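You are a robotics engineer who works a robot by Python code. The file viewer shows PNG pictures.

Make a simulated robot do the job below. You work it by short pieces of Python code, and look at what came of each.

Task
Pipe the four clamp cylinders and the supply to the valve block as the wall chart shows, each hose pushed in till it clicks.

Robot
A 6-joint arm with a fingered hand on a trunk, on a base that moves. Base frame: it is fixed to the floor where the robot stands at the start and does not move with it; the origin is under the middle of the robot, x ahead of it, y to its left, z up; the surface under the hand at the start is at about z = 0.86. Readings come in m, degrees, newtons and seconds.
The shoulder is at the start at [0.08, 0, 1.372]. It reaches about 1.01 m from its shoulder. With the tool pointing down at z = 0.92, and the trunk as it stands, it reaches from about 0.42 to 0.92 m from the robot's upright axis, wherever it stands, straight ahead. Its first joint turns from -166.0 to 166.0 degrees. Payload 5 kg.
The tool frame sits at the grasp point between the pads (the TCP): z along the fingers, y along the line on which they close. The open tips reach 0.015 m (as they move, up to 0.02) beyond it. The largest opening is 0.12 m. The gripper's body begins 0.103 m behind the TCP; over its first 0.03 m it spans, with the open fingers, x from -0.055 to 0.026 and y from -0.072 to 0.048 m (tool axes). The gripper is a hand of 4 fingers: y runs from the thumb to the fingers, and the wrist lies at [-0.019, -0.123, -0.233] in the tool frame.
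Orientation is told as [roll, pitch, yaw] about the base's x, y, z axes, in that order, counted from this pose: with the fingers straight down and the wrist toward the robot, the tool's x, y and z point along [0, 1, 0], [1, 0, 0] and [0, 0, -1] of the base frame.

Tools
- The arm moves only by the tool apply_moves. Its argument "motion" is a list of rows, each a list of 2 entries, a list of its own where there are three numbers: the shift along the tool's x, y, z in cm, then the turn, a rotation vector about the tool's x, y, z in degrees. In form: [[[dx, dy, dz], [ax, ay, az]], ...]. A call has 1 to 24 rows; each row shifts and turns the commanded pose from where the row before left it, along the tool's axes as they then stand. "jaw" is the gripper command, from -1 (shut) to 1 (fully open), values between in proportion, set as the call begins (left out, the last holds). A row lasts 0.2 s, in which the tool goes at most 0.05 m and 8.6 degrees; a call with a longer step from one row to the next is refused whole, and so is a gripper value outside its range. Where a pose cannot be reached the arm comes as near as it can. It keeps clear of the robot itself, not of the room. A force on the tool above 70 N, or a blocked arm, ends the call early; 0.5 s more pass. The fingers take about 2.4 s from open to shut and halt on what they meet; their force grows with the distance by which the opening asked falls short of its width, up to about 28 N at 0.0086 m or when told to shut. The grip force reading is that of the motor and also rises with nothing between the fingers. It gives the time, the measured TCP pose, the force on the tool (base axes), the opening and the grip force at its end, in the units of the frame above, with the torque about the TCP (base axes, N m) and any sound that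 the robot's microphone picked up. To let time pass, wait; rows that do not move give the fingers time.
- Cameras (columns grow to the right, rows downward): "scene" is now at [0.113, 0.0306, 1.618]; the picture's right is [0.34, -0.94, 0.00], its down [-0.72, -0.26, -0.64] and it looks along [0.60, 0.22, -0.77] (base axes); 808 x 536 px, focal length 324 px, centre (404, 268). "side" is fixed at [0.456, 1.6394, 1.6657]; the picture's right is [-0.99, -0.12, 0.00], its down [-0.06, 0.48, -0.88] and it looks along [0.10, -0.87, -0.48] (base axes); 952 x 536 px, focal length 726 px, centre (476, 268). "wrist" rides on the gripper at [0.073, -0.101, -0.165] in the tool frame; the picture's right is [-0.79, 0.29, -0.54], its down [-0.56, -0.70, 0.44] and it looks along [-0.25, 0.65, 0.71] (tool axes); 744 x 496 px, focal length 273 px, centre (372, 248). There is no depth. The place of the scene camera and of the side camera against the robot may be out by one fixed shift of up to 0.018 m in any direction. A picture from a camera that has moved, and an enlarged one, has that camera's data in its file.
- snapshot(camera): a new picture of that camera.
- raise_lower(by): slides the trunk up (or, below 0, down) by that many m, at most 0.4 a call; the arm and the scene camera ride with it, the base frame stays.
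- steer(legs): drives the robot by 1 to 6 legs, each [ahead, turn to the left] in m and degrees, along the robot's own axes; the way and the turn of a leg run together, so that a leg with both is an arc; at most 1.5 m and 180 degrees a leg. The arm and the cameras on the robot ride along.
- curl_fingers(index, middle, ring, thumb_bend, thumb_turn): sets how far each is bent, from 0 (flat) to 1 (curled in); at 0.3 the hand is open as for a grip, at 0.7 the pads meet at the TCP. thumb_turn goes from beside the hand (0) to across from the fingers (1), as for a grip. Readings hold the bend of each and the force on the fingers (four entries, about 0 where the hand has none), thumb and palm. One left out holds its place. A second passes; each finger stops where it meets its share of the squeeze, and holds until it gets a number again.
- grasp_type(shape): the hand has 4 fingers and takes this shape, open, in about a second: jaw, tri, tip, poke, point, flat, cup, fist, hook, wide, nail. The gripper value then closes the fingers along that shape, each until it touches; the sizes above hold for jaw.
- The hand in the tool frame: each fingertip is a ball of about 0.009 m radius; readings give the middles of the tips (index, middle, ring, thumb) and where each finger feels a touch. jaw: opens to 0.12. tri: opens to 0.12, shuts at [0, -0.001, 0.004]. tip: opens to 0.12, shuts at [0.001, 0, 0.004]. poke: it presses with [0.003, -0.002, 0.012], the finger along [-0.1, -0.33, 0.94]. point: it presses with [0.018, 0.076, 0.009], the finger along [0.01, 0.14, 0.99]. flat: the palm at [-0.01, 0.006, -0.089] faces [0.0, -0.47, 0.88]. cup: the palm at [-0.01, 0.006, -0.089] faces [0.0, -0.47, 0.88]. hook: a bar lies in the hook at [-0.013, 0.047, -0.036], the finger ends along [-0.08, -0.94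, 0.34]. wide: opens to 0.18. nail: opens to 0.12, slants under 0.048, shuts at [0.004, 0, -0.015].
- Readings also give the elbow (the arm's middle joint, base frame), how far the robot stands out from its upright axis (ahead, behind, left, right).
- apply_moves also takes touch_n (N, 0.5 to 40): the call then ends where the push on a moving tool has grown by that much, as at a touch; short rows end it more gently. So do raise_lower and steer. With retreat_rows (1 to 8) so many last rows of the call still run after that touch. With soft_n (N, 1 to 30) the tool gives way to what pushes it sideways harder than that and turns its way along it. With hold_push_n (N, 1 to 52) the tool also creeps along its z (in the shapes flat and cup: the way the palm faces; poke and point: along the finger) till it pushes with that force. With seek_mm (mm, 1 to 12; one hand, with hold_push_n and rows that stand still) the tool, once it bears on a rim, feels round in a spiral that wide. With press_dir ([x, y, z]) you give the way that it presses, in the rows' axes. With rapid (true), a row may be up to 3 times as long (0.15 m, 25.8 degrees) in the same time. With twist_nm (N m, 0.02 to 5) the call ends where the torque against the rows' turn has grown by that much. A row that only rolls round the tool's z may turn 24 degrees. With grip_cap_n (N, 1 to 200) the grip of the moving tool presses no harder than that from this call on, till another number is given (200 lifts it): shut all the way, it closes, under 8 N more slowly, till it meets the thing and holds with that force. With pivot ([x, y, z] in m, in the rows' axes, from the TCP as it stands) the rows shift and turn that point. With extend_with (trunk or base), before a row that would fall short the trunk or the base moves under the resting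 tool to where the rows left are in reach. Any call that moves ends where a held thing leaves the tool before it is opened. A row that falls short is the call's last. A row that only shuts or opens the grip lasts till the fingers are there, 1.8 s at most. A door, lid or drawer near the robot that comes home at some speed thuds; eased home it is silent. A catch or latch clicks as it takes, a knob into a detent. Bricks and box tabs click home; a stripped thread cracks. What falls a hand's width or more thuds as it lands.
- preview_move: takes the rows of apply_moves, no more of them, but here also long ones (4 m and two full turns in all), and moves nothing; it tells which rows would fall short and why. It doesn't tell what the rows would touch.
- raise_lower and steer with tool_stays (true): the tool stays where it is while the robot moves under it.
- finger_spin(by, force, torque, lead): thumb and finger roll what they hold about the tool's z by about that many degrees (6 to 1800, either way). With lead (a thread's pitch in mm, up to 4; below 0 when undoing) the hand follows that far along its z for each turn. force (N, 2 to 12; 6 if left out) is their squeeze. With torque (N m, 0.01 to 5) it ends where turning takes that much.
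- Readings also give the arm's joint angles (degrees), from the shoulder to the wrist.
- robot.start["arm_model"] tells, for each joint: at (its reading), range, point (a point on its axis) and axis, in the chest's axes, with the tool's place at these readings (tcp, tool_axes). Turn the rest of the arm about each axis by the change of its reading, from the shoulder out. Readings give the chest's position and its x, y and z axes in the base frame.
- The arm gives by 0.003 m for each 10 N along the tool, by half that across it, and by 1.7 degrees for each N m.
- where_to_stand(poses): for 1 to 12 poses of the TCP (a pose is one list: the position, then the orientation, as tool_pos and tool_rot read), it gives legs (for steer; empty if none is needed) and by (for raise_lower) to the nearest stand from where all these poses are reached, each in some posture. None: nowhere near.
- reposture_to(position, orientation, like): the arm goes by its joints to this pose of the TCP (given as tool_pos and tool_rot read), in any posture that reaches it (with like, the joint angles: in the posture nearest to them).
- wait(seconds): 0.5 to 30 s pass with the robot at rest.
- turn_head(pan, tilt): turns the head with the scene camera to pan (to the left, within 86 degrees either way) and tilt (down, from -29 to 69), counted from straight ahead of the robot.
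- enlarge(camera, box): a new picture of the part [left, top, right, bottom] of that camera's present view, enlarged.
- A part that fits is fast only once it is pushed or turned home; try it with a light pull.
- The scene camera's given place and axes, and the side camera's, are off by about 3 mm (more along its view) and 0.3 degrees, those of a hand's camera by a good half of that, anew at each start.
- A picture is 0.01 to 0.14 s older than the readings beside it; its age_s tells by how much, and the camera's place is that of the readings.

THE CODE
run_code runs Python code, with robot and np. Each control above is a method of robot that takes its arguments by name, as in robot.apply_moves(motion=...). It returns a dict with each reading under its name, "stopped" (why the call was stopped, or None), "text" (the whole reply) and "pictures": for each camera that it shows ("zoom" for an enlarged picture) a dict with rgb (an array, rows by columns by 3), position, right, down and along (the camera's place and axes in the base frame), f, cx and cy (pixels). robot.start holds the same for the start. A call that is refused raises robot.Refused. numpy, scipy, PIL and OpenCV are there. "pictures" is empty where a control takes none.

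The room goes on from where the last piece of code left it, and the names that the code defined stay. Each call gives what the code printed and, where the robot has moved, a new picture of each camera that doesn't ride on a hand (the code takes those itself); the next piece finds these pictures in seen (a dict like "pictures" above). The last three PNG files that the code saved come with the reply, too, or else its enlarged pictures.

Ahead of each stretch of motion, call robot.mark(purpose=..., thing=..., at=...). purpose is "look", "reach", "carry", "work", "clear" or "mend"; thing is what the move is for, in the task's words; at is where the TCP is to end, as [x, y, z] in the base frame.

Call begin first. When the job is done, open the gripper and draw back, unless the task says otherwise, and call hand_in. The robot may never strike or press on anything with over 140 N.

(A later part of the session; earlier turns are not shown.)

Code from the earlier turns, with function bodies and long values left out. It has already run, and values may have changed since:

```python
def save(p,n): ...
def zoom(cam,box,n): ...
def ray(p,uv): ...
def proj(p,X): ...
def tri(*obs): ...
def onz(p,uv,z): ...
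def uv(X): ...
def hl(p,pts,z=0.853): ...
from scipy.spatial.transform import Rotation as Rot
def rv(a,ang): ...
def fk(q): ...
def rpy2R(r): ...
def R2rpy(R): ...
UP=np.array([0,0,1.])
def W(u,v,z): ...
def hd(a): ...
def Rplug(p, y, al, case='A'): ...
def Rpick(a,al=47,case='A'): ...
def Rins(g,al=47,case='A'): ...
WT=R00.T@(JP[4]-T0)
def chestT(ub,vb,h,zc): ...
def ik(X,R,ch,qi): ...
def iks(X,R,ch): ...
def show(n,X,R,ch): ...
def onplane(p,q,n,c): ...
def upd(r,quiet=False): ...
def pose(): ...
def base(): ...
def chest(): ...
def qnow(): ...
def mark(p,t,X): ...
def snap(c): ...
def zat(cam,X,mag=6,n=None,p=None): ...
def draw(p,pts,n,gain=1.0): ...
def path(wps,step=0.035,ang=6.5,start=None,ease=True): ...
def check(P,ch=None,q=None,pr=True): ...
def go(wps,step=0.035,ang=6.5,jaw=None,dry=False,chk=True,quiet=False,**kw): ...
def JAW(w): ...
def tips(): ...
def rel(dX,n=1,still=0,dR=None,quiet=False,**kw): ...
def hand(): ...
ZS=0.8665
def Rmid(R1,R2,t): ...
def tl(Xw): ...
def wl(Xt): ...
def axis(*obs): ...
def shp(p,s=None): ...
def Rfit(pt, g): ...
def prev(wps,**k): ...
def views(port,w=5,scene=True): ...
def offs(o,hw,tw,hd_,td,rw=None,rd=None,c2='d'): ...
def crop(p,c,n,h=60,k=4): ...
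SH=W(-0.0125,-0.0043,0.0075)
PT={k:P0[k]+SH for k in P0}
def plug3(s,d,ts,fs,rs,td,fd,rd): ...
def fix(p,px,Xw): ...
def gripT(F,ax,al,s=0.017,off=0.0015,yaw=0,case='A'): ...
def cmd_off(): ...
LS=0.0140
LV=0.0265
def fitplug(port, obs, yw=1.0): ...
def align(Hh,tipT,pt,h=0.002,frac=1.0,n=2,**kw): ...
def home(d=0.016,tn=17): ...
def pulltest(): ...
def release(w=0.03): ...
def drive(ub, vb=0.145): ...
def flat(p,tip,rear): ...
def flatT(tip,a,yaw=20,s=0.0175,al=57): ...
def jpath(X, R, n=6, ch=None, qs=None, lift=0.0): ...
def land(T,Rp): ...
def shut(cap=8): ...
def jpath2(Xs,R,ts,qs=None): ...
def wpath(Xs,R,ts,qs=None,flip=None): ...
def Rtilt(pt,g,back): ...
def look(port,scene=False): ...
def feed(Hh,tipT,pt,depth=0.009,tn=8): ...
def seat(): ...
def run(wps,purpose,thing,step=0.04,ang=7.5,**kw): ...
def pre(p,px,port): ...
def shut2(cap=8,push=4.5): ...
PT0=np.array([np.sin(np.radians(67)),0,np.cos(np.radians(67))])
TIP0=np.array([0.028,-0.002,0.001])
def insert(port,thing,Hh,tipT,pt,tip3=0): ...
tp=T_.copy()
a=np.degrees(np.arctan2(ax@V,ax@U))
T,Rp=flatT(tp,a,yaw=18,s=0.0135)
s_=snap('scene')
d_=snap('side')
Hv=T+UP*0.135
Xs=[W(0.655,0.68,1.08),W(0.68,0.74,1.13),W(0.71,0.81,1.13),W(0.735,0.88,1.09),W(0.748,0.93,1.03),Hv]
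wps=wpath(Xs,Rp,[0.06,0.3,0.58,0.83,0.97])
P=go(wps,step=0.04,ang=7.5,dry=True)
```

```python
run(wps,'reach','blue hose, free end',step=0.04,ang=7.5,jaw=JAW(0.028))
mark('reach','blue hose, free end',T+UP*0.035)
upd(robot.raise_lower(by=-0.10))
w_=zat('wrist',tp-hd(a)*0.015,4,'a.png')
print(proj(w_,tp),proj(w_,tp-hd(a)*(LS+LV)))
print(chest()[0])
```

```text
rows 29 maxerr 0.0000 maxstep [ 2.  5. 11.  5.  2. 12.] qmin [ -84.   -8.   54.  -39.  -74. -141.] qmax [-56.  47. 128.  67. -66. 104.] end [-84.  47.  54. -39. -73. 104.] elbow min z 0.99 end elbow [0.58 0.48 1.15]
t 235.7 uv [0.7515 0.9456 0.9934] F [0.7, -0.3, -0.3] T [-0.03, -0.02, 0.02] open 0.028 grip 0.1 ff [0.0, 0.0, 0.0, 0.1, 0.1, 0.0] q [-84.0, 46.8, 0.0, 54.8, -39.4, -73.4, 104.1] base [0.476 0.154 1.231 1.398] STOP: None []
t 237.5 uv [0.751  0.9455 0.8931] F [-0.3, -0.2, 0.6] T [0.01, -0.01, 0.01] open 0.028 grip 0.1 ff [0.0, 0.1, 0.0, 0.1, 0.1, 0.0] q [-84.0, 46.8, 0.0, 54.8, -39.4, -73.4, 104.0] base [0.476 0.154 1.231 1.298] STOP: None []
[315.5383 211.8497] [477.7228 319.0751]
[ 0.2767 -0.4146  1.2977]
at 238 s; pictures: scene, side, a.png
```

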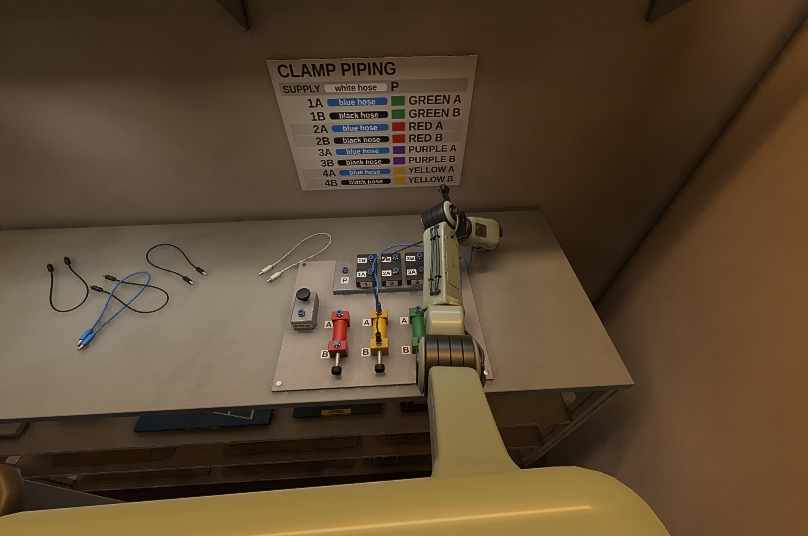

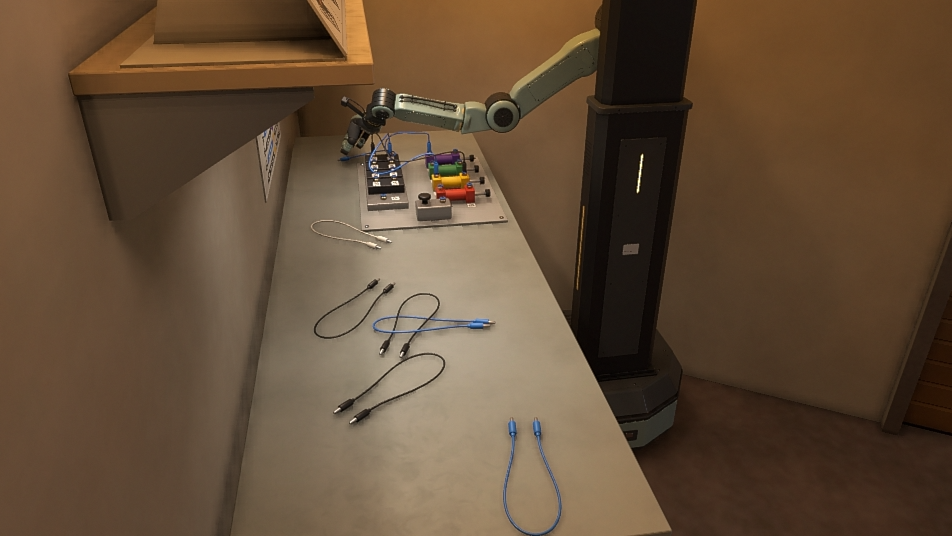

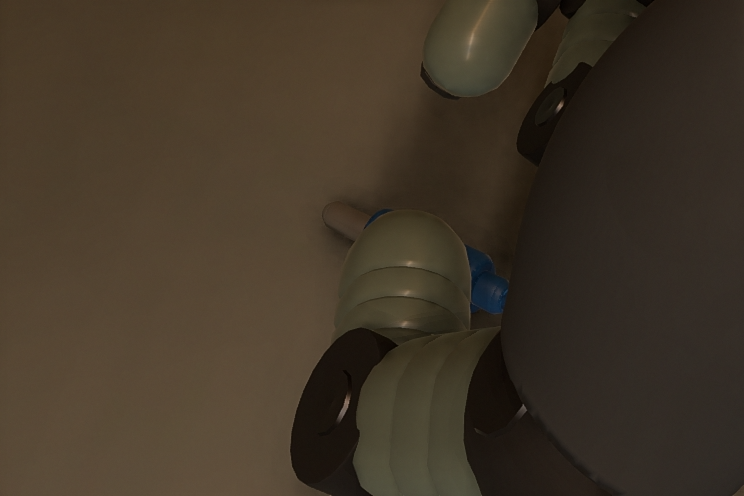

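```python
A=onz(w_,(325,210),0.864); B=onz(w_,(477,282),0.8745)
print(uv(A),uv(B),np.linalg.norm(A-B)); d=uv(A-B); print(np.degrees(np.arctan2(d[1],d[0])))
d_=zat('side',tp-SH,6); d2=crop(d_,tp-SH-hd(a)*0.02,'b.png',66,4)
print(proj(shp(d2),A),proj(shp(d2),B),[uv(t) for t in tips()])
```

```text
[0.7617 0.964  0.864 ] [0.7468 0.9295 0.8745] 0.039008463402747114
66.5580396157796
[137.4504 266.2504] [395.7512 214.9003] [array([0.7736, 0.9396, 0.9067]), array([0.7266, 0.9405, 0.9083])]
at 238 s; pictures: b.png
```

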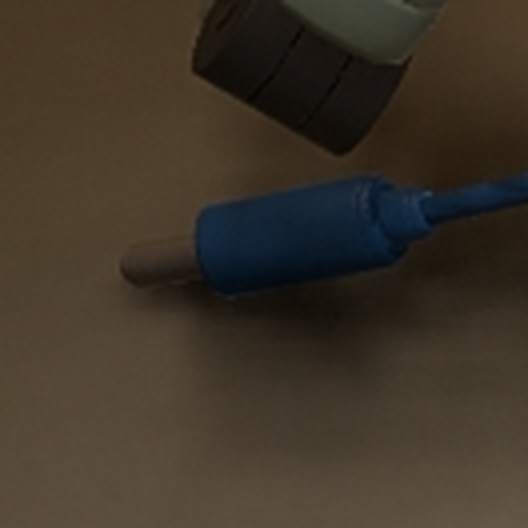

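```python
tp=W(0.7615,0.9645,ZS); a=66.5
T,Rp=flatT(tp,a,yaw=17.5,s=0.0135)
mark('reach','blue hose, free end',T)
land(T,Rp)
w_=zat('wrist',tp-hd(a)*0.015,4,'a.png')
```

```text
t 240.2 uv [0.7523 0.9432 0.8568] F [-0.6, -0.4, 2.1] T [-0.11, 0.07, -0.03] open 0.028 grip 0.0 ff [0.1, 0.0, 1.8, 0.1, 0.0, 0.1] q [-83.8, 46.3, 0.0, 49.4, -40.7, -68.9, 107.9] base [0.476 0.154 1.231 1.298] STOP: None []
tips [0.0044, 0.0231, -0.0133] [0.0022, -0.0238, -0.0168] touch [None, None, [-0.0434, 0.0282, -0.033], None] bend [0.71, 0.93, 0.95, 0.48, 1.0]
[array([0.7749, 0.9373, 0.8703]), array([0.7279, 0.9383, 0.8721])]
at 240 s; pictures: scene, side, a.png
```

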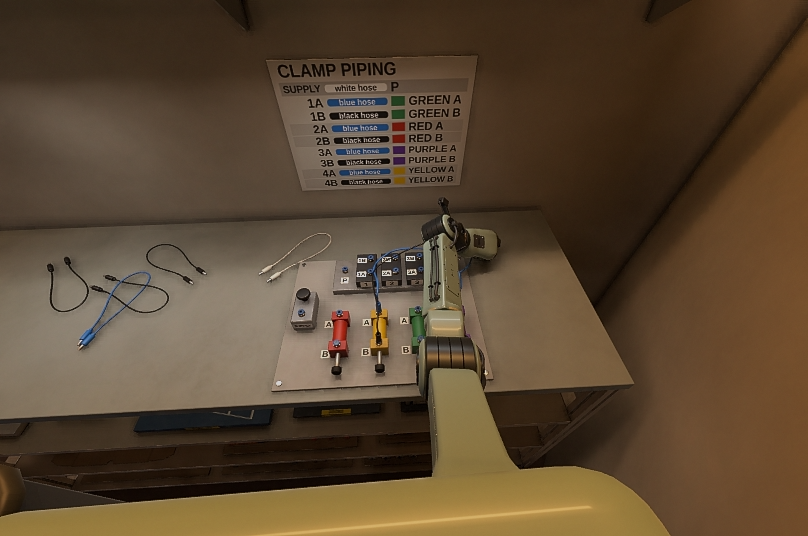

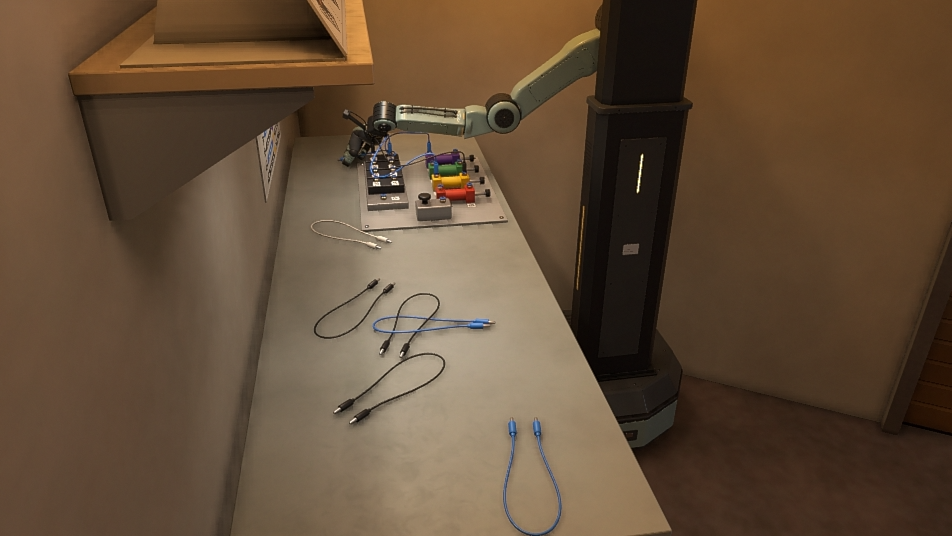

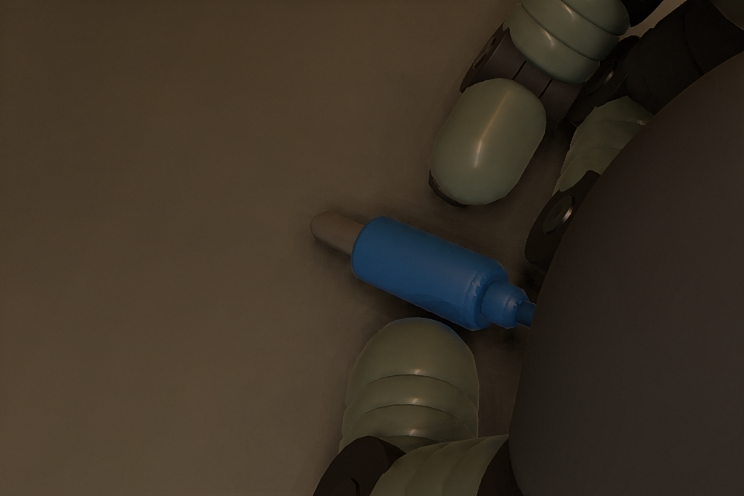

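```python
shut2()
w_=zat('wrist',tp-hd(a)*0.015,4,'a.png')
```

```text
tips [0.0049, 0.0114, -0.014] [0.0036, -0.017, -0.0172] touch [[0.0082, 0.0068, -0.01], None, [-0.0426, 0.0251, -0.0341], [-0.0007, -0.013, -0.014]] bend [0.74, 0.96, 0.98, 0.48, 1.0]
t 243.8 uv [0.7517 0.9422 0.8553] F [-0.9, -0.3, 4.8] T [0.03, 0.07, -0.06] open 0.0069 grip 7.9 ff [6.4, 0.0, 0.7, 0.0, 10.6, 0.0] q [-83.9, 46.2, 0.0, 49.5, -40.6, -68.9, 107.8] base [0.476 0.154 1.231 1.298] STOP: None []
tips [0.0047, 0.0114, -0.014] [0.0027, -0.0164, -0.0174] touch [[0.0075, 0.0035, -0.0095], None, [-0.0433, 0.0245, -0.0342], [0.0006, -0.0109, -0.0138]] bend [0.75, 0.98, 1.0, 0.48, 1.0]
[array([0.7627, 0.9374, 0.8696]), array([0.7347, 0.9367, 0.8713])]
at 244 s; pictures: scene, side, a.png
```

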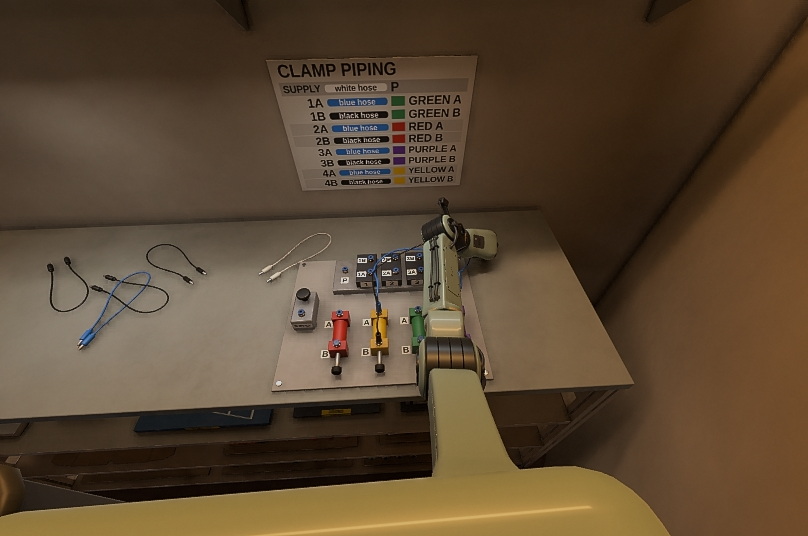

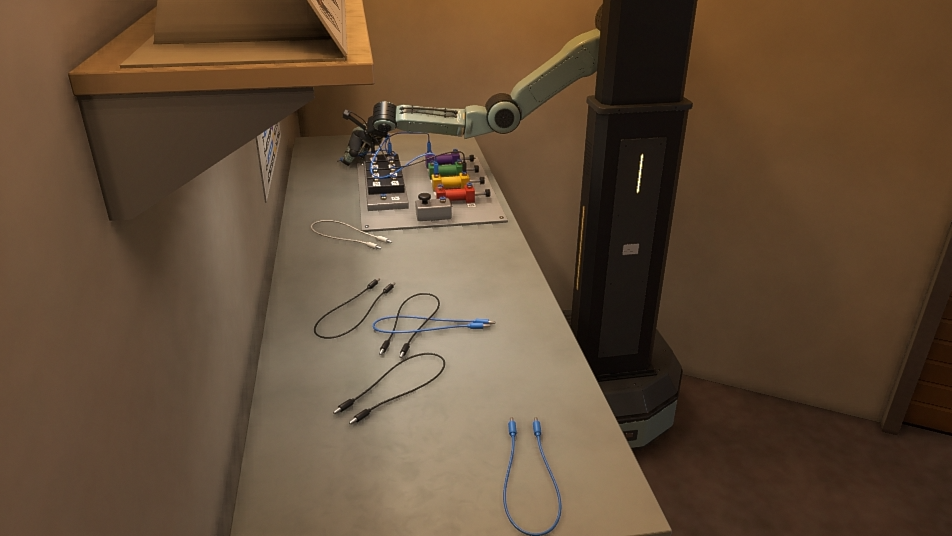

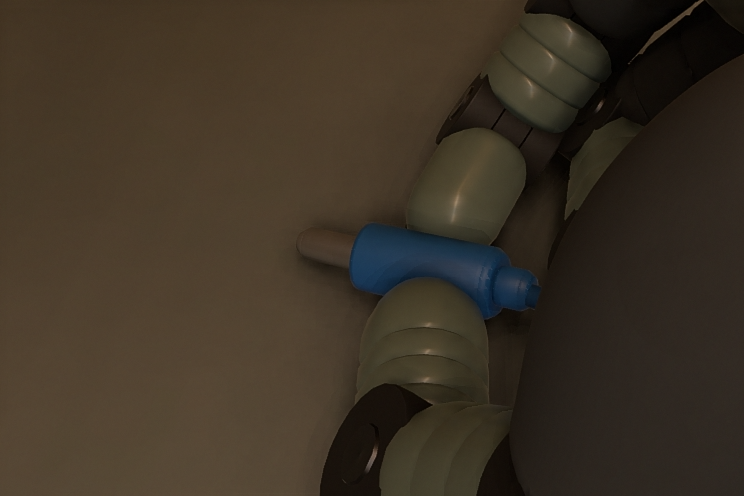

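```python
CAM=np.array([0.073,-0.101,-0.165])
def trace(P,k=3):
    for X_,R_ in P[::k]+[P[-1]]:
        print(uv(X_).round(3),'wrist',uv(X_+R_@WT).round(3),'cam',uv(X_+R_@CAM).round(3),'plug',uv(R_@PT0).round(2))
print(PT0,TIP0)
for g in (-10,-18,-25):
    Ri=Rfit(PT0,g); Xi=PT['3A']+UP*0.025-Ri@TIP0
    for zc in (1.298,1.40):
        show('3A g%d z%.2f'%(g,zc),Xi,Ri,chestT(0.476,0.154,1.2,zc))
Ri=Rfit(PT0,-18); Xi=PT['3A']+UP*0.028-Ri@TIP0
X,R=pose()
Xs=[W(0.735,0.925,1.0),W(0.70,0.90,1.075),W(0.65,0.875,1.10),W(0.605,0.845,1.08),Xi+UP*0.04,Xi]
import copy
wps=[(X+UP*0.02,R)]+wpath(Xs,Ri,[0.08,0.3,0.58,0.85,1.0])
P=go(wps,step=0.04,ang=7.5,dry=True); trace(P)
```

```text
[0.9205 0.     0.3907] [ 0.028 -0.002  0.001]
3A g-10 z1.30 wrist [0.36 0.72 1.09] dist 0.634 [([-108, 36, 77, -69, -88, -10], [0.47, 0.41, 0.99]), ([-108, 36, 77, 111, 88, 170], [0.47, 0.41, 0.99])]
3A g-10 z1.40 wrist [0.36 0.72 1.09] dist 0.675 [([-108, 33, 64, -70, -83, 4], [0.47, 0.4, 1.08])]
3A g-18 z1.30 wrist [0.35 0.75 1.09] dist 0.664 [([-108, 41, 68, -72, -94, -4], [0.46, 0.43, 1.02])]
3A g-18 z1.40 wrist [0.35 0.75 1.09] dist 0.703 [([-108, 39, 53, -72, -89, 11], [0.46, 0.43, 1.11]), ([-108, 39, 53, 108, 89, -169], [0.46, 0.43, 1.11])]
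3A g-25 z1.30 wrist [0.34 0.78 1.09] dist 0.691 [([-108, 46, 58, -73, -99, 2], [0.45, 0.46, 1.04])]
3A g-25 z1.40 wrist [0.34 0.78 1.09] dist 0.728 [([-108, 46, 40, -72, -93, 19], [0.45, 0.46, 1.15]), ([-108, 46, 40, 108, 93, -161], [0.45, 0.46, 1.15])]
to [-108.   42.   67.  -72.  -94.   -4.]
rows 23 maxerr 0.0000 maxstep [ 2.  3. 10.  2.  3.  9.] qmin [-108.   37.   49.  -72.  -94.   -4.] qmax [-84.  46.  92. -40. -69. 108.] end [-108.   42.   67.  -72.  -94.   -4.] elbow min z 1.00 end elbow [0.46 0.43 1.02]
[0.752 0.942 0.855] wrist [0.615 0.811 1.04 ] cam [0.648 0.923 1.033] plug [0.1  0.98 0.18]
[0.746 0.936 0.94 ] wrist [0.604 0.778 1.096] cam [0.632 0.891 1.107] plug [0.04 0.95 0.31]
[0.721 0.914 1.042] wrist [0.569 0.732 1.159] cam [0.582 0.847 1.179] plug [-0.13  0.93  0.34]
[0.684 0.892 1.087] wrist [0.52  0.719 1.201] cam [0.517 0.836 1.195] plug [-0.3   0.95  0.06]
[0.651 0.876 1.1  ] wrist [0.472 0.722 1.218] cam [0.465 0.831 1.179] plug [-0.35  0.89 -0.29]
[0.623 0.86  1.093] wrist [0.427 0.735 1.219] cam [0.426 0.826 1.146] plug [-0.31  0.72 -0.62]
[0.601 0.838 1.075] wrist [0.388 0.741 1.198] cam [0.398 0.804 1.099] plug [-0.2   0.46 -0.87]
[0.584 0.803 1.022] wrist [0.354 0.736 1.134] cam [0.381 0.763 1.023] plug [-0.05  0.13 -0.99]
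[0.584 0.803 0.981] wrist [0.349 0.75  1.09 ] cam [0.381 0.763 0.978] plug [ 0. -0. -1.]
at 244 s; pictures: none, as the robot has not moved
```

```python
mark('carry','blue hose to 3A',Xi)
rel(UP*0.016,2,grip_cap_n=200,quiet=True)
upd(robot.raise_lower(by=0.10)); hand()
Xs=[W(0.73,0.92,1.03),W(0.695,0.895,1.08),W(0.65,0.87,1.095),W(0.605,0.84,1.075),Xi+UP*0.04,Xi]
wps=wpath(Xs,Ri,[0.08,0.3,0.58,0.85,1.0])
run(wps,'carry','blue hose to 3A',step=0.03,ang=7)
hand()
o=look('3A',True)
```

```text
t 247.2 uv [0.7514 0.9426 0.9672] F [1.2, 1.0, 0.0] T [-0.02, 0.03, -0.01] open 0.0051 grip 12.9 ff [11.3, 0.0, 0.0, 0.0, 11.5, 0.0] q [-83.9, 46.1, 0.0, 51.7, -40.1, -70.5, 106.5] base [0.476 0.154 1.231 1.4  ] STOP: None []
tips [0.0055, 0.0095, -0.0141] [0.0032, -0.0154, -0.017] touch [[0.0064, 0.0051, -0.0141], None, None, [0.0026, -0.0071, -0.0174]] bend [0.75, 1.0, 1.0, 0.48, 1.0]
to [-108.   40.   53.  -72.  -89.   11.]
rows 22 maxerr 0.0000 maxstep [2. 4. 8. 2. 2. 7.] qmin [-108.   35.   52.  -72.  -89.   10.] qmax [-84.  46.  85. -40. -71. 107.] end [-108.   40.   53.  -72.  -89.   11.] elbow min z 1.09 end elbow [0.46 0.43 1.11]
t 252.2 uv [0.5826 0.8027 0.9819] F [0.7, 0.0, 0.4] T [0.01, -0.05, -0.01] open 0.0036 grip 12.4 ff [15.5, 0.0, 0.1, 0.0, 15.5, 0.0] q [-108.1, 40.5, 0.0, 52.1, -71.6, -89.2, 10.8] base [0.476 0.154 1.231 1.4  ] STOP: None []
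tips [0.0044, 0.0101, -0.0136] [0.0005, -0.0144, -0.0163] touch [[0.0048, 0.0054, -0.0142], None, None, [0.0018, -0.0067, -0.0165]] bend [0.75, 1.0, 1.0, 0.48, 1.0]
at 252 s; pictures: scene, side, a.png, b.png, c.png
```

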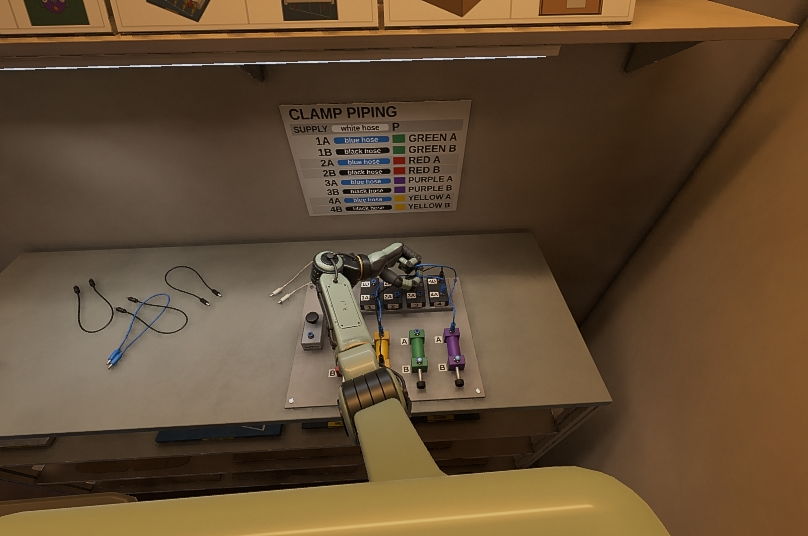

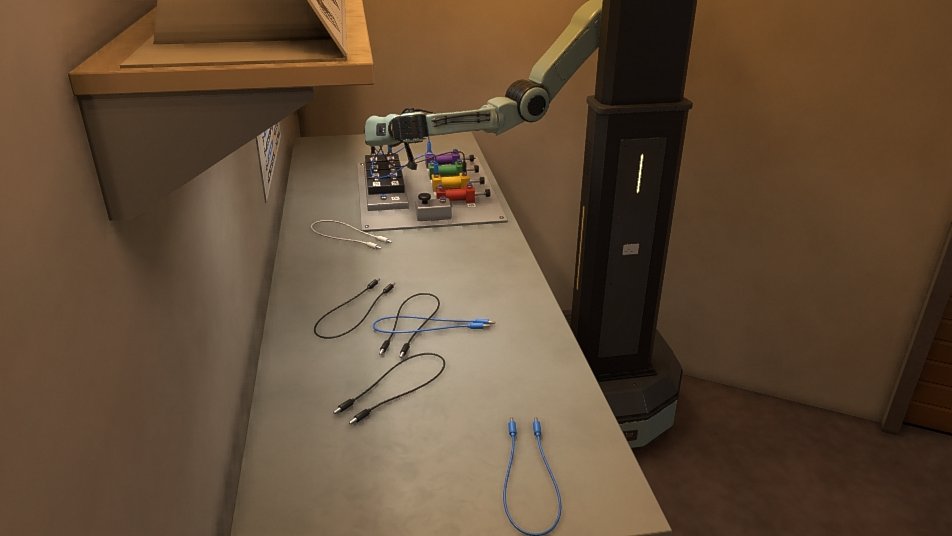

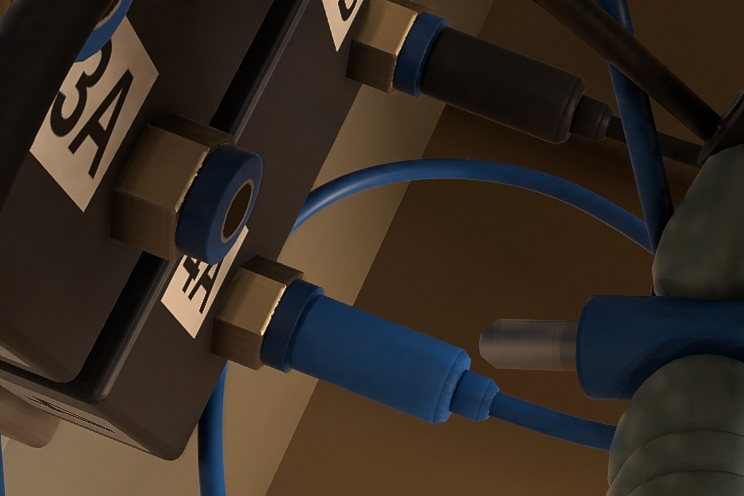

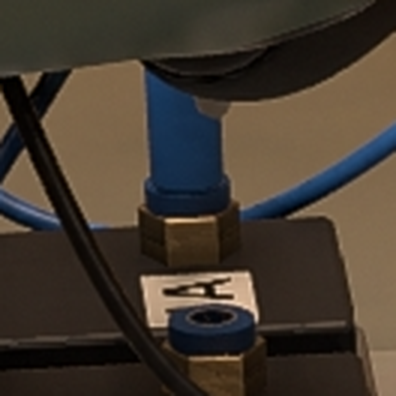

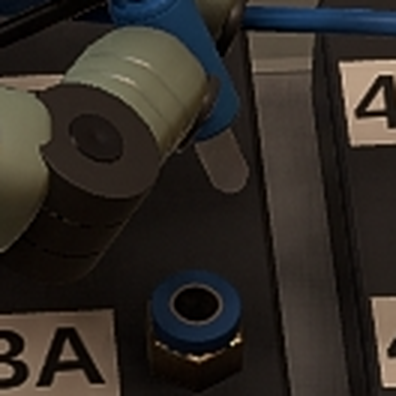

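```python
Hh,tipT,pt=fitplug('3A',[(o['w'],0,(237,209),{0:(480,344),LS:(583,346)}),(o['d'],1,(211,317),{0:(212,113)}),(o['s'],1,(196,302),{0:(232,187),LS:(208,128)})])
w0=snap('wrist'); save(w0,'a.png')
z=zat('scene',W(0.60,0.80,0.97)-SH,4,'b.png')
```

```text
tipT [ 0.0233 -0.0038  0.0067] alpha 39.8 skew -3.6 sd [0.2 0.3 0.3 1.6 1.1] chi 4.0 grip from front 0.0160 off 0.0021
hole [0.5734 0.8032 0.9252] map diff [-0.0002 -0.0013 -0.0016] hole-tip [-0.0052  0.0034 -0.0326] axis [ 0.4134 -0.2112 -0.8857]
at 252 s; pictures: a.png, b.png
```

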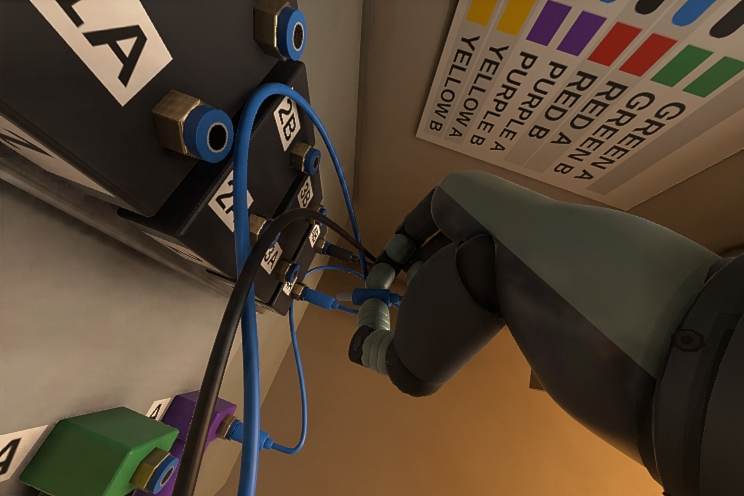

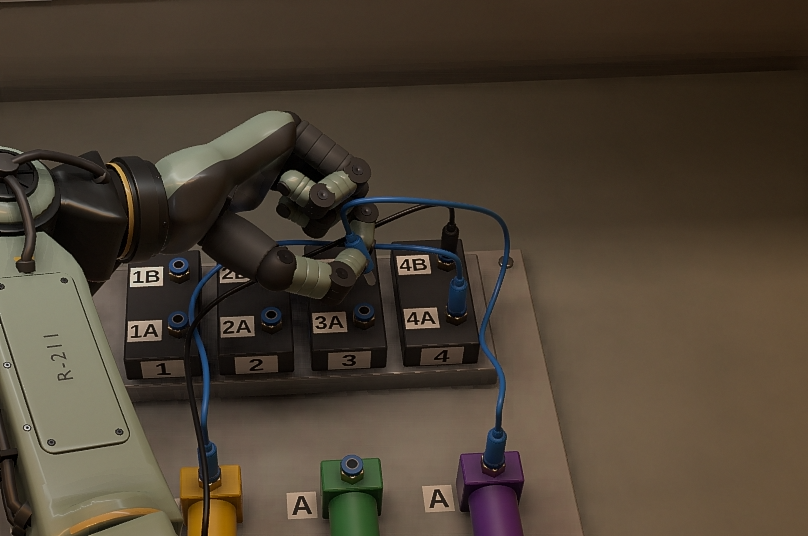

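```python
Rn=Rfit(pt,-18); Xn=Hh+UP*0.006-Rn@tipT
show('3A',Xn,Rn,chest())
mark('carry','blue hose to 3A',Xn)
align(Hh,tipT,pt,0.006,1.0,5); hand()
o=look('3A',True)
```

```text
3A wrist [0.42 0.71 1.13] dist 0.636 [([-103, 31, 76, -51, -85, 13], [0.5, 0.39, 1.07]), ([-103, 31, 76, 129, 85, -167], [0.5, 0.39, 1.07])]
t 253.7 uv [0.5815 0.8045 0.9529] F [0.8, -0.6, 0.3] T [0.04, -0.04, 0.01] open 0.0036 grip 12.8 ff [12.8, 0.0, 0.0, 0.0, 12.7, 0.1] q [-103.3, 32.1, 0.0, 74.6, -51.4, -85.2, 14.8] base [0.476 0.154 1.231 1.399] STOP: None []
tips [0.0044, 0.0101, -0.0136] [0.0005, -0.0144, -0.0163] touch [[0.0057, 0.005, -0.0132], None, None, [0.0018, -0.0076, -0.0161]] bend [0.75, 1.0, 1.0, 0.48, 1.0]
at 254 s; pictures: scene, side, a.png, b.png, c.png
```

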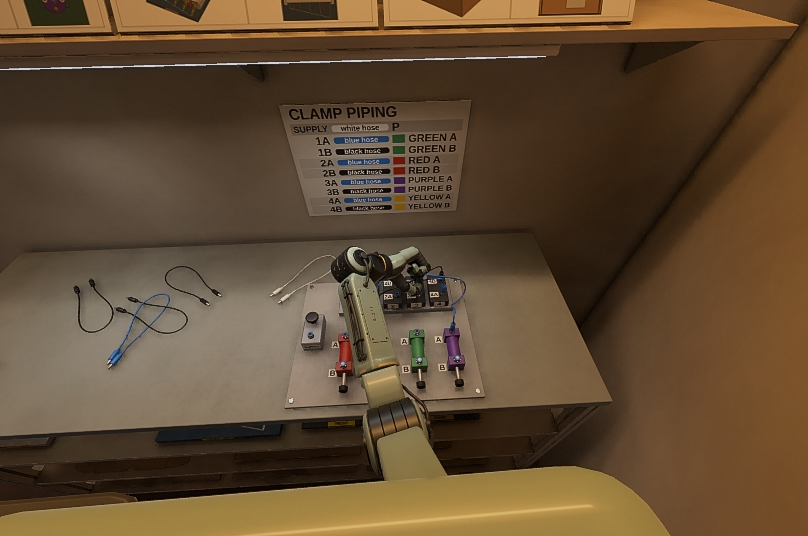

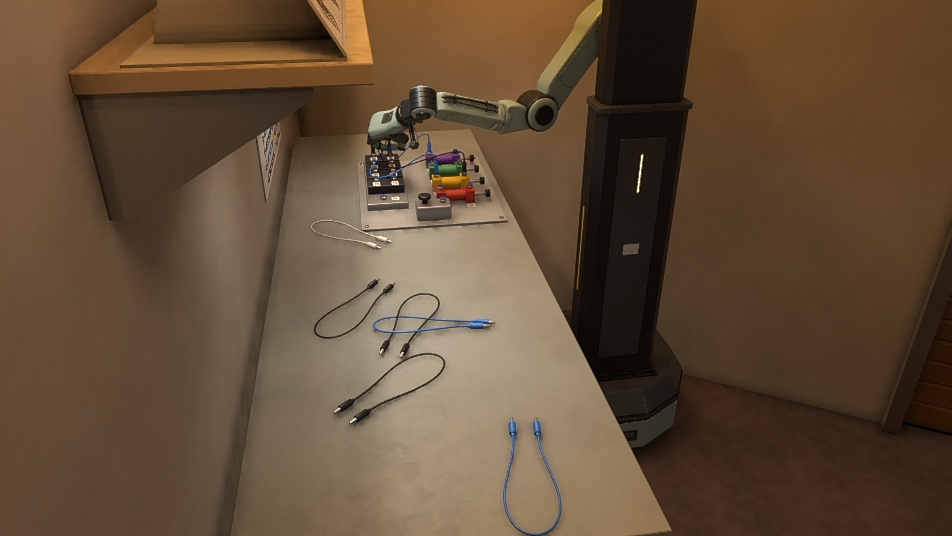

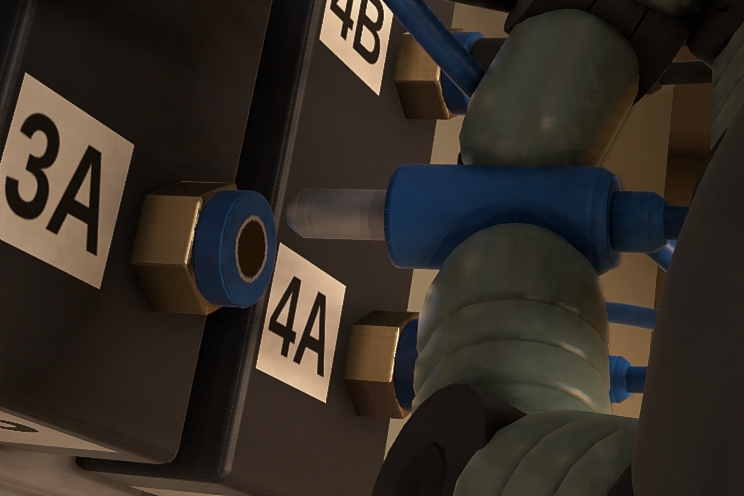

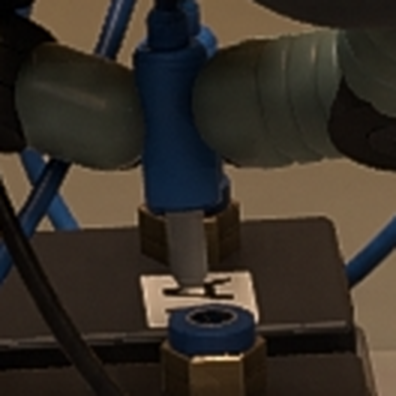

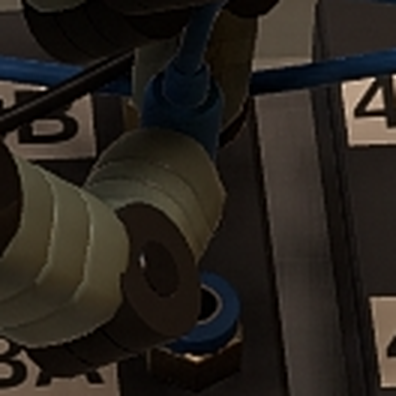

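```python
Hh,tipT,pt=fitplug('3A',[(o['w'],0,(251,250),{0:(287,213),LS:(392,216),LS+LV+0.005:(662,222)}),(o['d'],1,(211,317),{0:(189,284),LS:(184,203),LS+LV+0.005:(169,18)})])
```

```text
tipT [ 0.0238 -0.0046  0.0051] alpha 41.7 skew -6.1 sd [0.3 0.4 0.6 1.  0.7] chi 3.5 grip from front 0.0153 off 0.0026
hole [0.5733 0.8033 0.9258] map diff [-0.0003 -0.0012 -0.0011] hole-tip [ 0.007  -0.0029 -0.0077] axis [-0.045  -0.0238 -0.9987]
at 254 s; pictures: none, as the robot has not moved
```

```python
def rel(dX,n=1,still=0,dR=None,quiet=False,**kw):
    X,R=pose(); t=np.zeros(3) if dR is None else R.T@np.array(dR,float)/n; rows=[]; Rk=R.copy()
    for i in range(n):
        rows.append([(Rk.T@np.array(dX,float)*100/n).round(4).tolist(),t.round(4).tolist()]); Rk=Rk@Rot.from_rotvec(t,degrees=True).as_matrix()
    rows+=[[[0,0,0],[0,0,0]]]*still
    return upd(robot.apply_moves(motion=rows,**kw),quiet)
align(Hh,tipT,pt,0.0035,1.0,2)
o=look('3A')
```

```text
t 254.4 uv [0.5891 0.8003 0.9502] F [-0.4, 0.6, 1.0] T [-0.01, 0.01, 0.01] open 0.0036 grip 12.6 ff [12.7, 0.0, 0.0, 0.0, 12.8, 0.0] q [-103.6, 30.7, 0.0, 75.1, -54.1, -83.9, 15.7] base [0.476 0.154 1.231 1.399] STOP: None []
at 254 s; pictures: scene, side, a.png, b.png
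```

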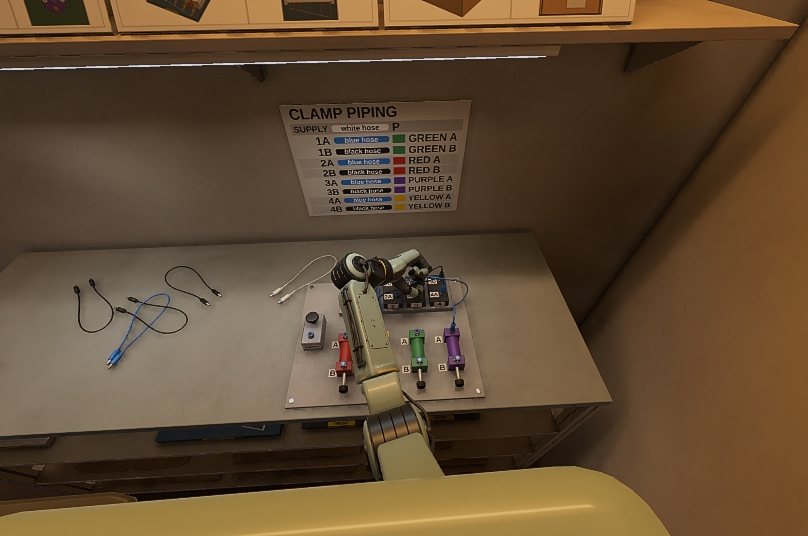

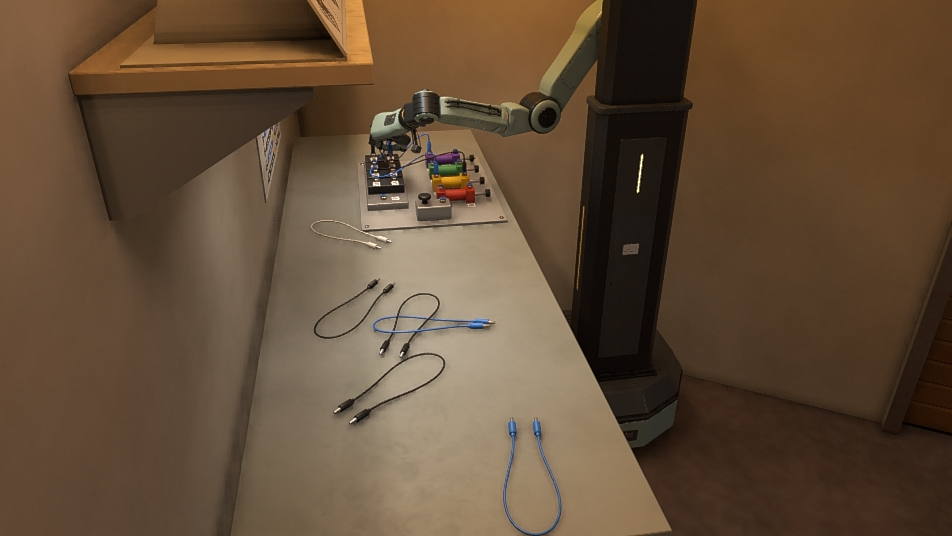

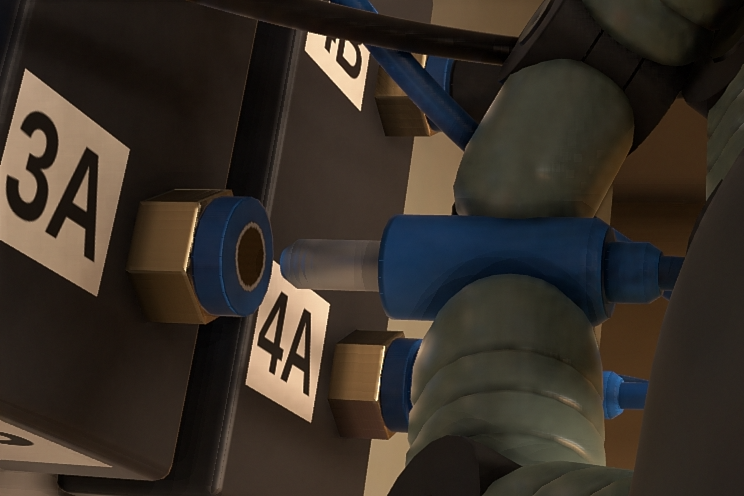

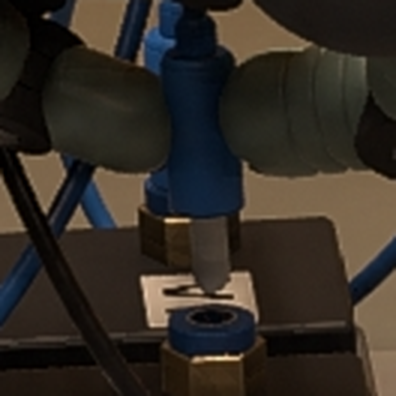

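```python
Hh,tipT,pt=fitplug('3A',[(o['w'],0,(251,257),{0:(281,264),LS:(386,267),LS+LV+0.005:(656,273)}),(o['d'],1,(211,317),{0:(212,289),LS:(207,208),LS+LV+0.005:(195,22)})])
ok=insert('3A','blue hose into 3A',Hh,tipT,pt)
o=look('3A')
```

```text
tipT [ 0.0243 -0.0048  0.005 ] alpha 42.4 skew -6.4 sd [0.3 0.4 0.6 1.  0.7] chi 3.6 grip from front 0.0155 off 0.0027
hole [0.5737 0.803  0.9262] map diff [ 0.0001 -0.0015 -0.0007] hole-tip [-0.0004  0.0007 -0.0038] axis [-0.0153 -0.0053 -0.9999]
t 256.7 uv [0.5877 0.8017 0.9376] F [-2.2, 0.1, 5.0] T [0.05, 0.03, 0.03] open 0.0042 grip 27.8 ff [26.6, 0.0, 0.1, 0.1, 28.7, 0.0] q [-103.6, 30.6, 0.0, 73.0, -54.3, -82.6, 17.5] base [0.476 0.154 1.231 1.4  ] STOP: None []
tips [0.0053, 0.0088, -0.0154] [0.0001, -0.0144, -0.0163] touch [[0.0037, 0.0045, -0.0149], None, None, [0.0028, -0.0074, -0.0135]] bend [0.75, 1.0, 1.0, 0.48, 1.0]
depth 0.0088
t 258.3 uv [0.5865 0.8014 0.9301] F [-3.0, -1.4, 17.8] T [0.18, 0.01, 0.06] open 0.0046 grip 28.6 ff [26.7, 0.1, 0.0, 0.1, 30.2, 0.0] q [-103.7, 30.5, 0.0, 71.5, -54.6, -81.6, 19.1] base [0.476 0.154 1.231 1.399] STOP: None ['heard: snap']
tips [0.0053, 0.0088, -0.0154] [-0.0013, -0.0131, -0.0174] touch [[0.005, 0.0044, -0.0141], None, None, [0.003, -0.0082, -0.0147]] bend [0.75, 1.0, 1.0, 0.48, 1.0]
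t 259.6 uv [0.5878 0.8023 0.9314] F [-0.6, 1.2, -4.2] T [-0.06, -0.06, 0.02] open 0.0028 grip 27.5 ff [20.5, 0.0, 0.1, 0.0, 20.8, 0.0] q [-103.7, 30.5, 0.0, 72.3, -54.5, -82.3, 18.1] base [0.476 0.154 1.231 1.399] STOP: None []
holds True
at 260 s; pictures: scene, side, a.png, b.png
```

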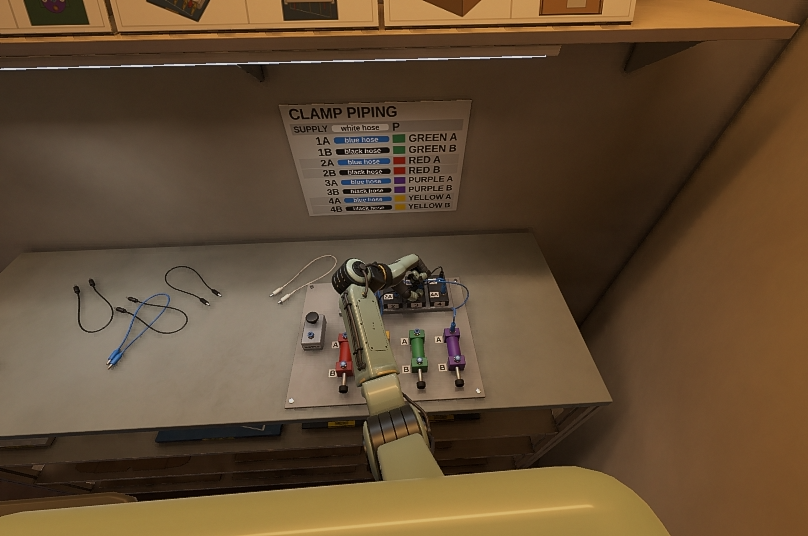

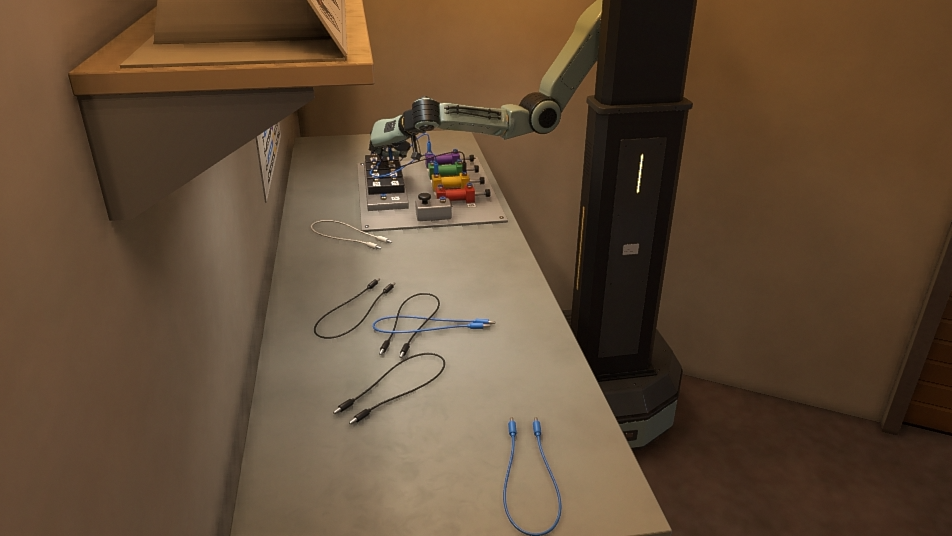

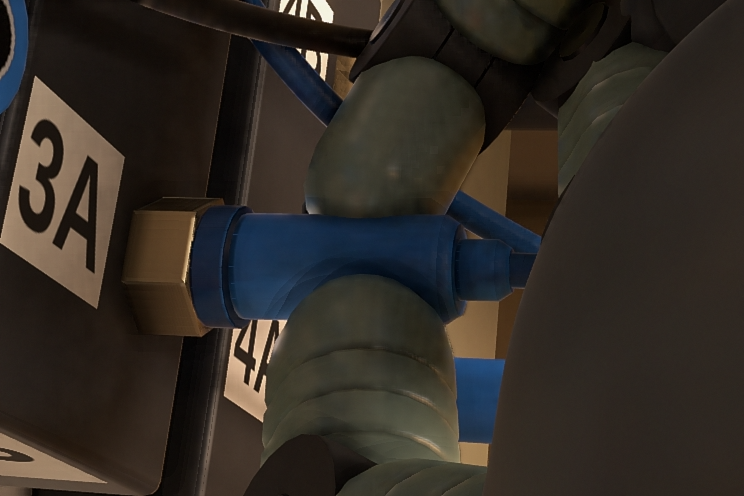

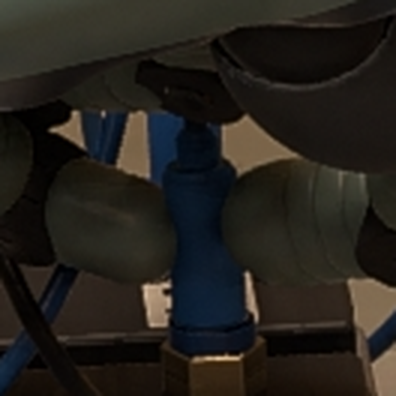

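```python
z=zat('scene',W(0.60,0.80,0.95)-SH,5,'a.png')
s_=zat('scene',W(-0.2,0.8,0.86),4,'b.png')
d_=zat('side',W(-0.2,0.8,0.86),5,'c.png')
```

```text
at 260 s; pictures: a.png, b.png, c.png
```

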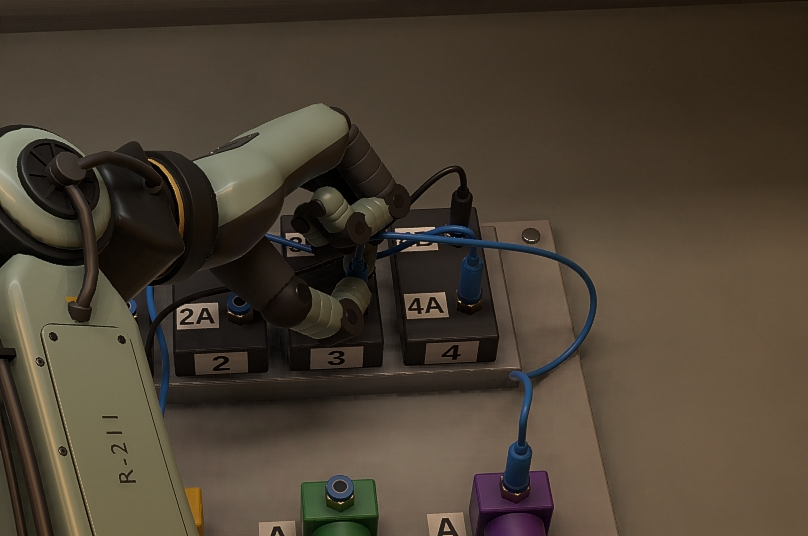

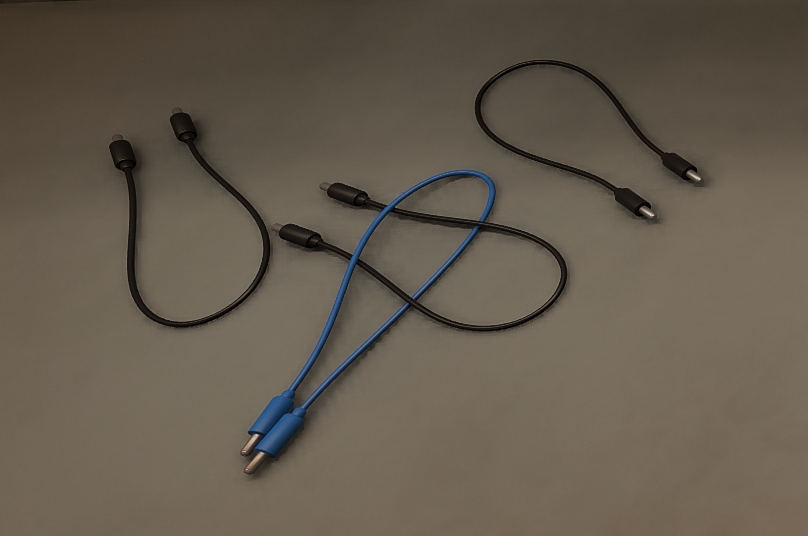

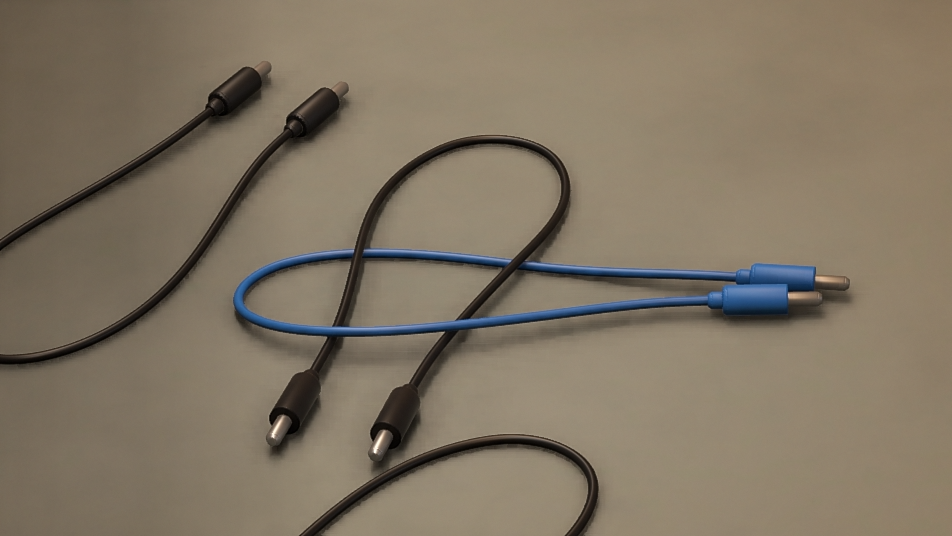

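```python
ss=shp(s_); dd=shp(d_)
for px in [(352,262),(370,230),(385,208),(420,183),(455,173)]: print('blue',uv(onz(ss,px,0.867)))
for px in [(270,443),(302,385),(376,458),(402,398)]: print('k2 side',uv(onz(dd,px,ZS)))
for px in [(321,186),(363,199),(273,227),(315,240)]: print('k2 scene',uv(onz(ss,px,ZS)))
for px in [(335,335),(300,330),(260,320),(238,300),(450,326)]: print('blue side',uv(onz(dd,px,0.867)))
tp=onz(dd,(271,442),ZS); a=160
for yaw in (10,20):
  for al in (57,62):
    T,Rp=flatT(tp,a,yaw,0.0135,al); print(yaw,al,'knuckle',uv(T+Rp@np.array([-0.0434,0.0282,-0.033])),'thumb',uv(T+Rp@np.array([0.0022,-0.0238,-0.0168])))
T,Rp=flatT(tp,a,15,0.0135,61)
for ub in (-0.55,-0.4,-0.25,-0.1):
    show('k2 ub%.2f'%ub,T,Rp,chestT(ub,0.15,0,1.40))
```

```text
blue [-0.2525  0.8017  0.867 ]
blue [-0.2534  0.8297  0.867 ]
blue [-0.2521  0.8495  0.867 ]
blue [-0.2369  0.8721  0.867 ]
blue [-0.2147  0.8804  0.867 ]
k2 side [-0.3189  0.8849  0.8665]
k2 side [-0.2824  0.8708  0.8665]
k2 side [-0.3351  0.8461  0.8665]
k2 side [-0.2975  0.8332  0.8665]
k2 scene [-0.3109  0.8734  0.8665]
k2 scene [-0.2731  0.8593  0.8665]
k2 scene [-0.3267  0.8366  0.8665]
k2 scene [-0.2897  0.8231  0.8665]
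blue side [-0.2505  0.8559  0.867 ]
blue side [-0.2447  0.8694  0.867 ]
blue side [-0.2349  0.8847  0.867 ]
blue side [-0.219   0.8927  0.867 ]
blue side [-0.2516  0.8104  0.867 ]
10 57 knuckle [-0.2385  0.8957  0.8605] thumb [-0.2939  0.8527  0.8717]
10 62 knuckle [-0.2378  0.8956  0.8648] thumb [-0.2939  0.8527  0.8719]
20 57 knuckle [-0.2429  0.9048  0.8605] thumb [-0.29    0.8528  0.8717]
20 62 knuckle [-0.2421  0.9048  0.8648] thumb [-0.29    0.8528  0.8719]
k2 ub-0.55 wrist [-0.18  0.74  1.05] dist 0.748 [([-64, 52, 21, 46, -53, -33], [-0.32, 0.46, 1.18]), ([-64, 61, 3, -127, 47, 136], [-0.3, 0.49, 1.24])]
k2 ub-0.40 wrist [-0.18  0.74  1.05] dist 0.703 [([-76, 36, 53, 34, -57, -9], [-0.26, 0.41, 1.09]), ([-76, 36, 53, -146, 57, 171], [-0.26, 0.41, 1.09])]
k2 ub-0.25 wrist [-0.18  0.74  1.05] dist 0.689 [([-91, 33, 59, 24, -52, 7], [-0.17, 0.4, 1.08])]
k2 ub-0.10 wrist [-0.18  0.74  1.05] dist 0.706 [([-105, 37, 52, 13, -44, 24], [-0.09, 0.42, 1.1])]
at 260 s; pictures: none, as the robot has not moved
```

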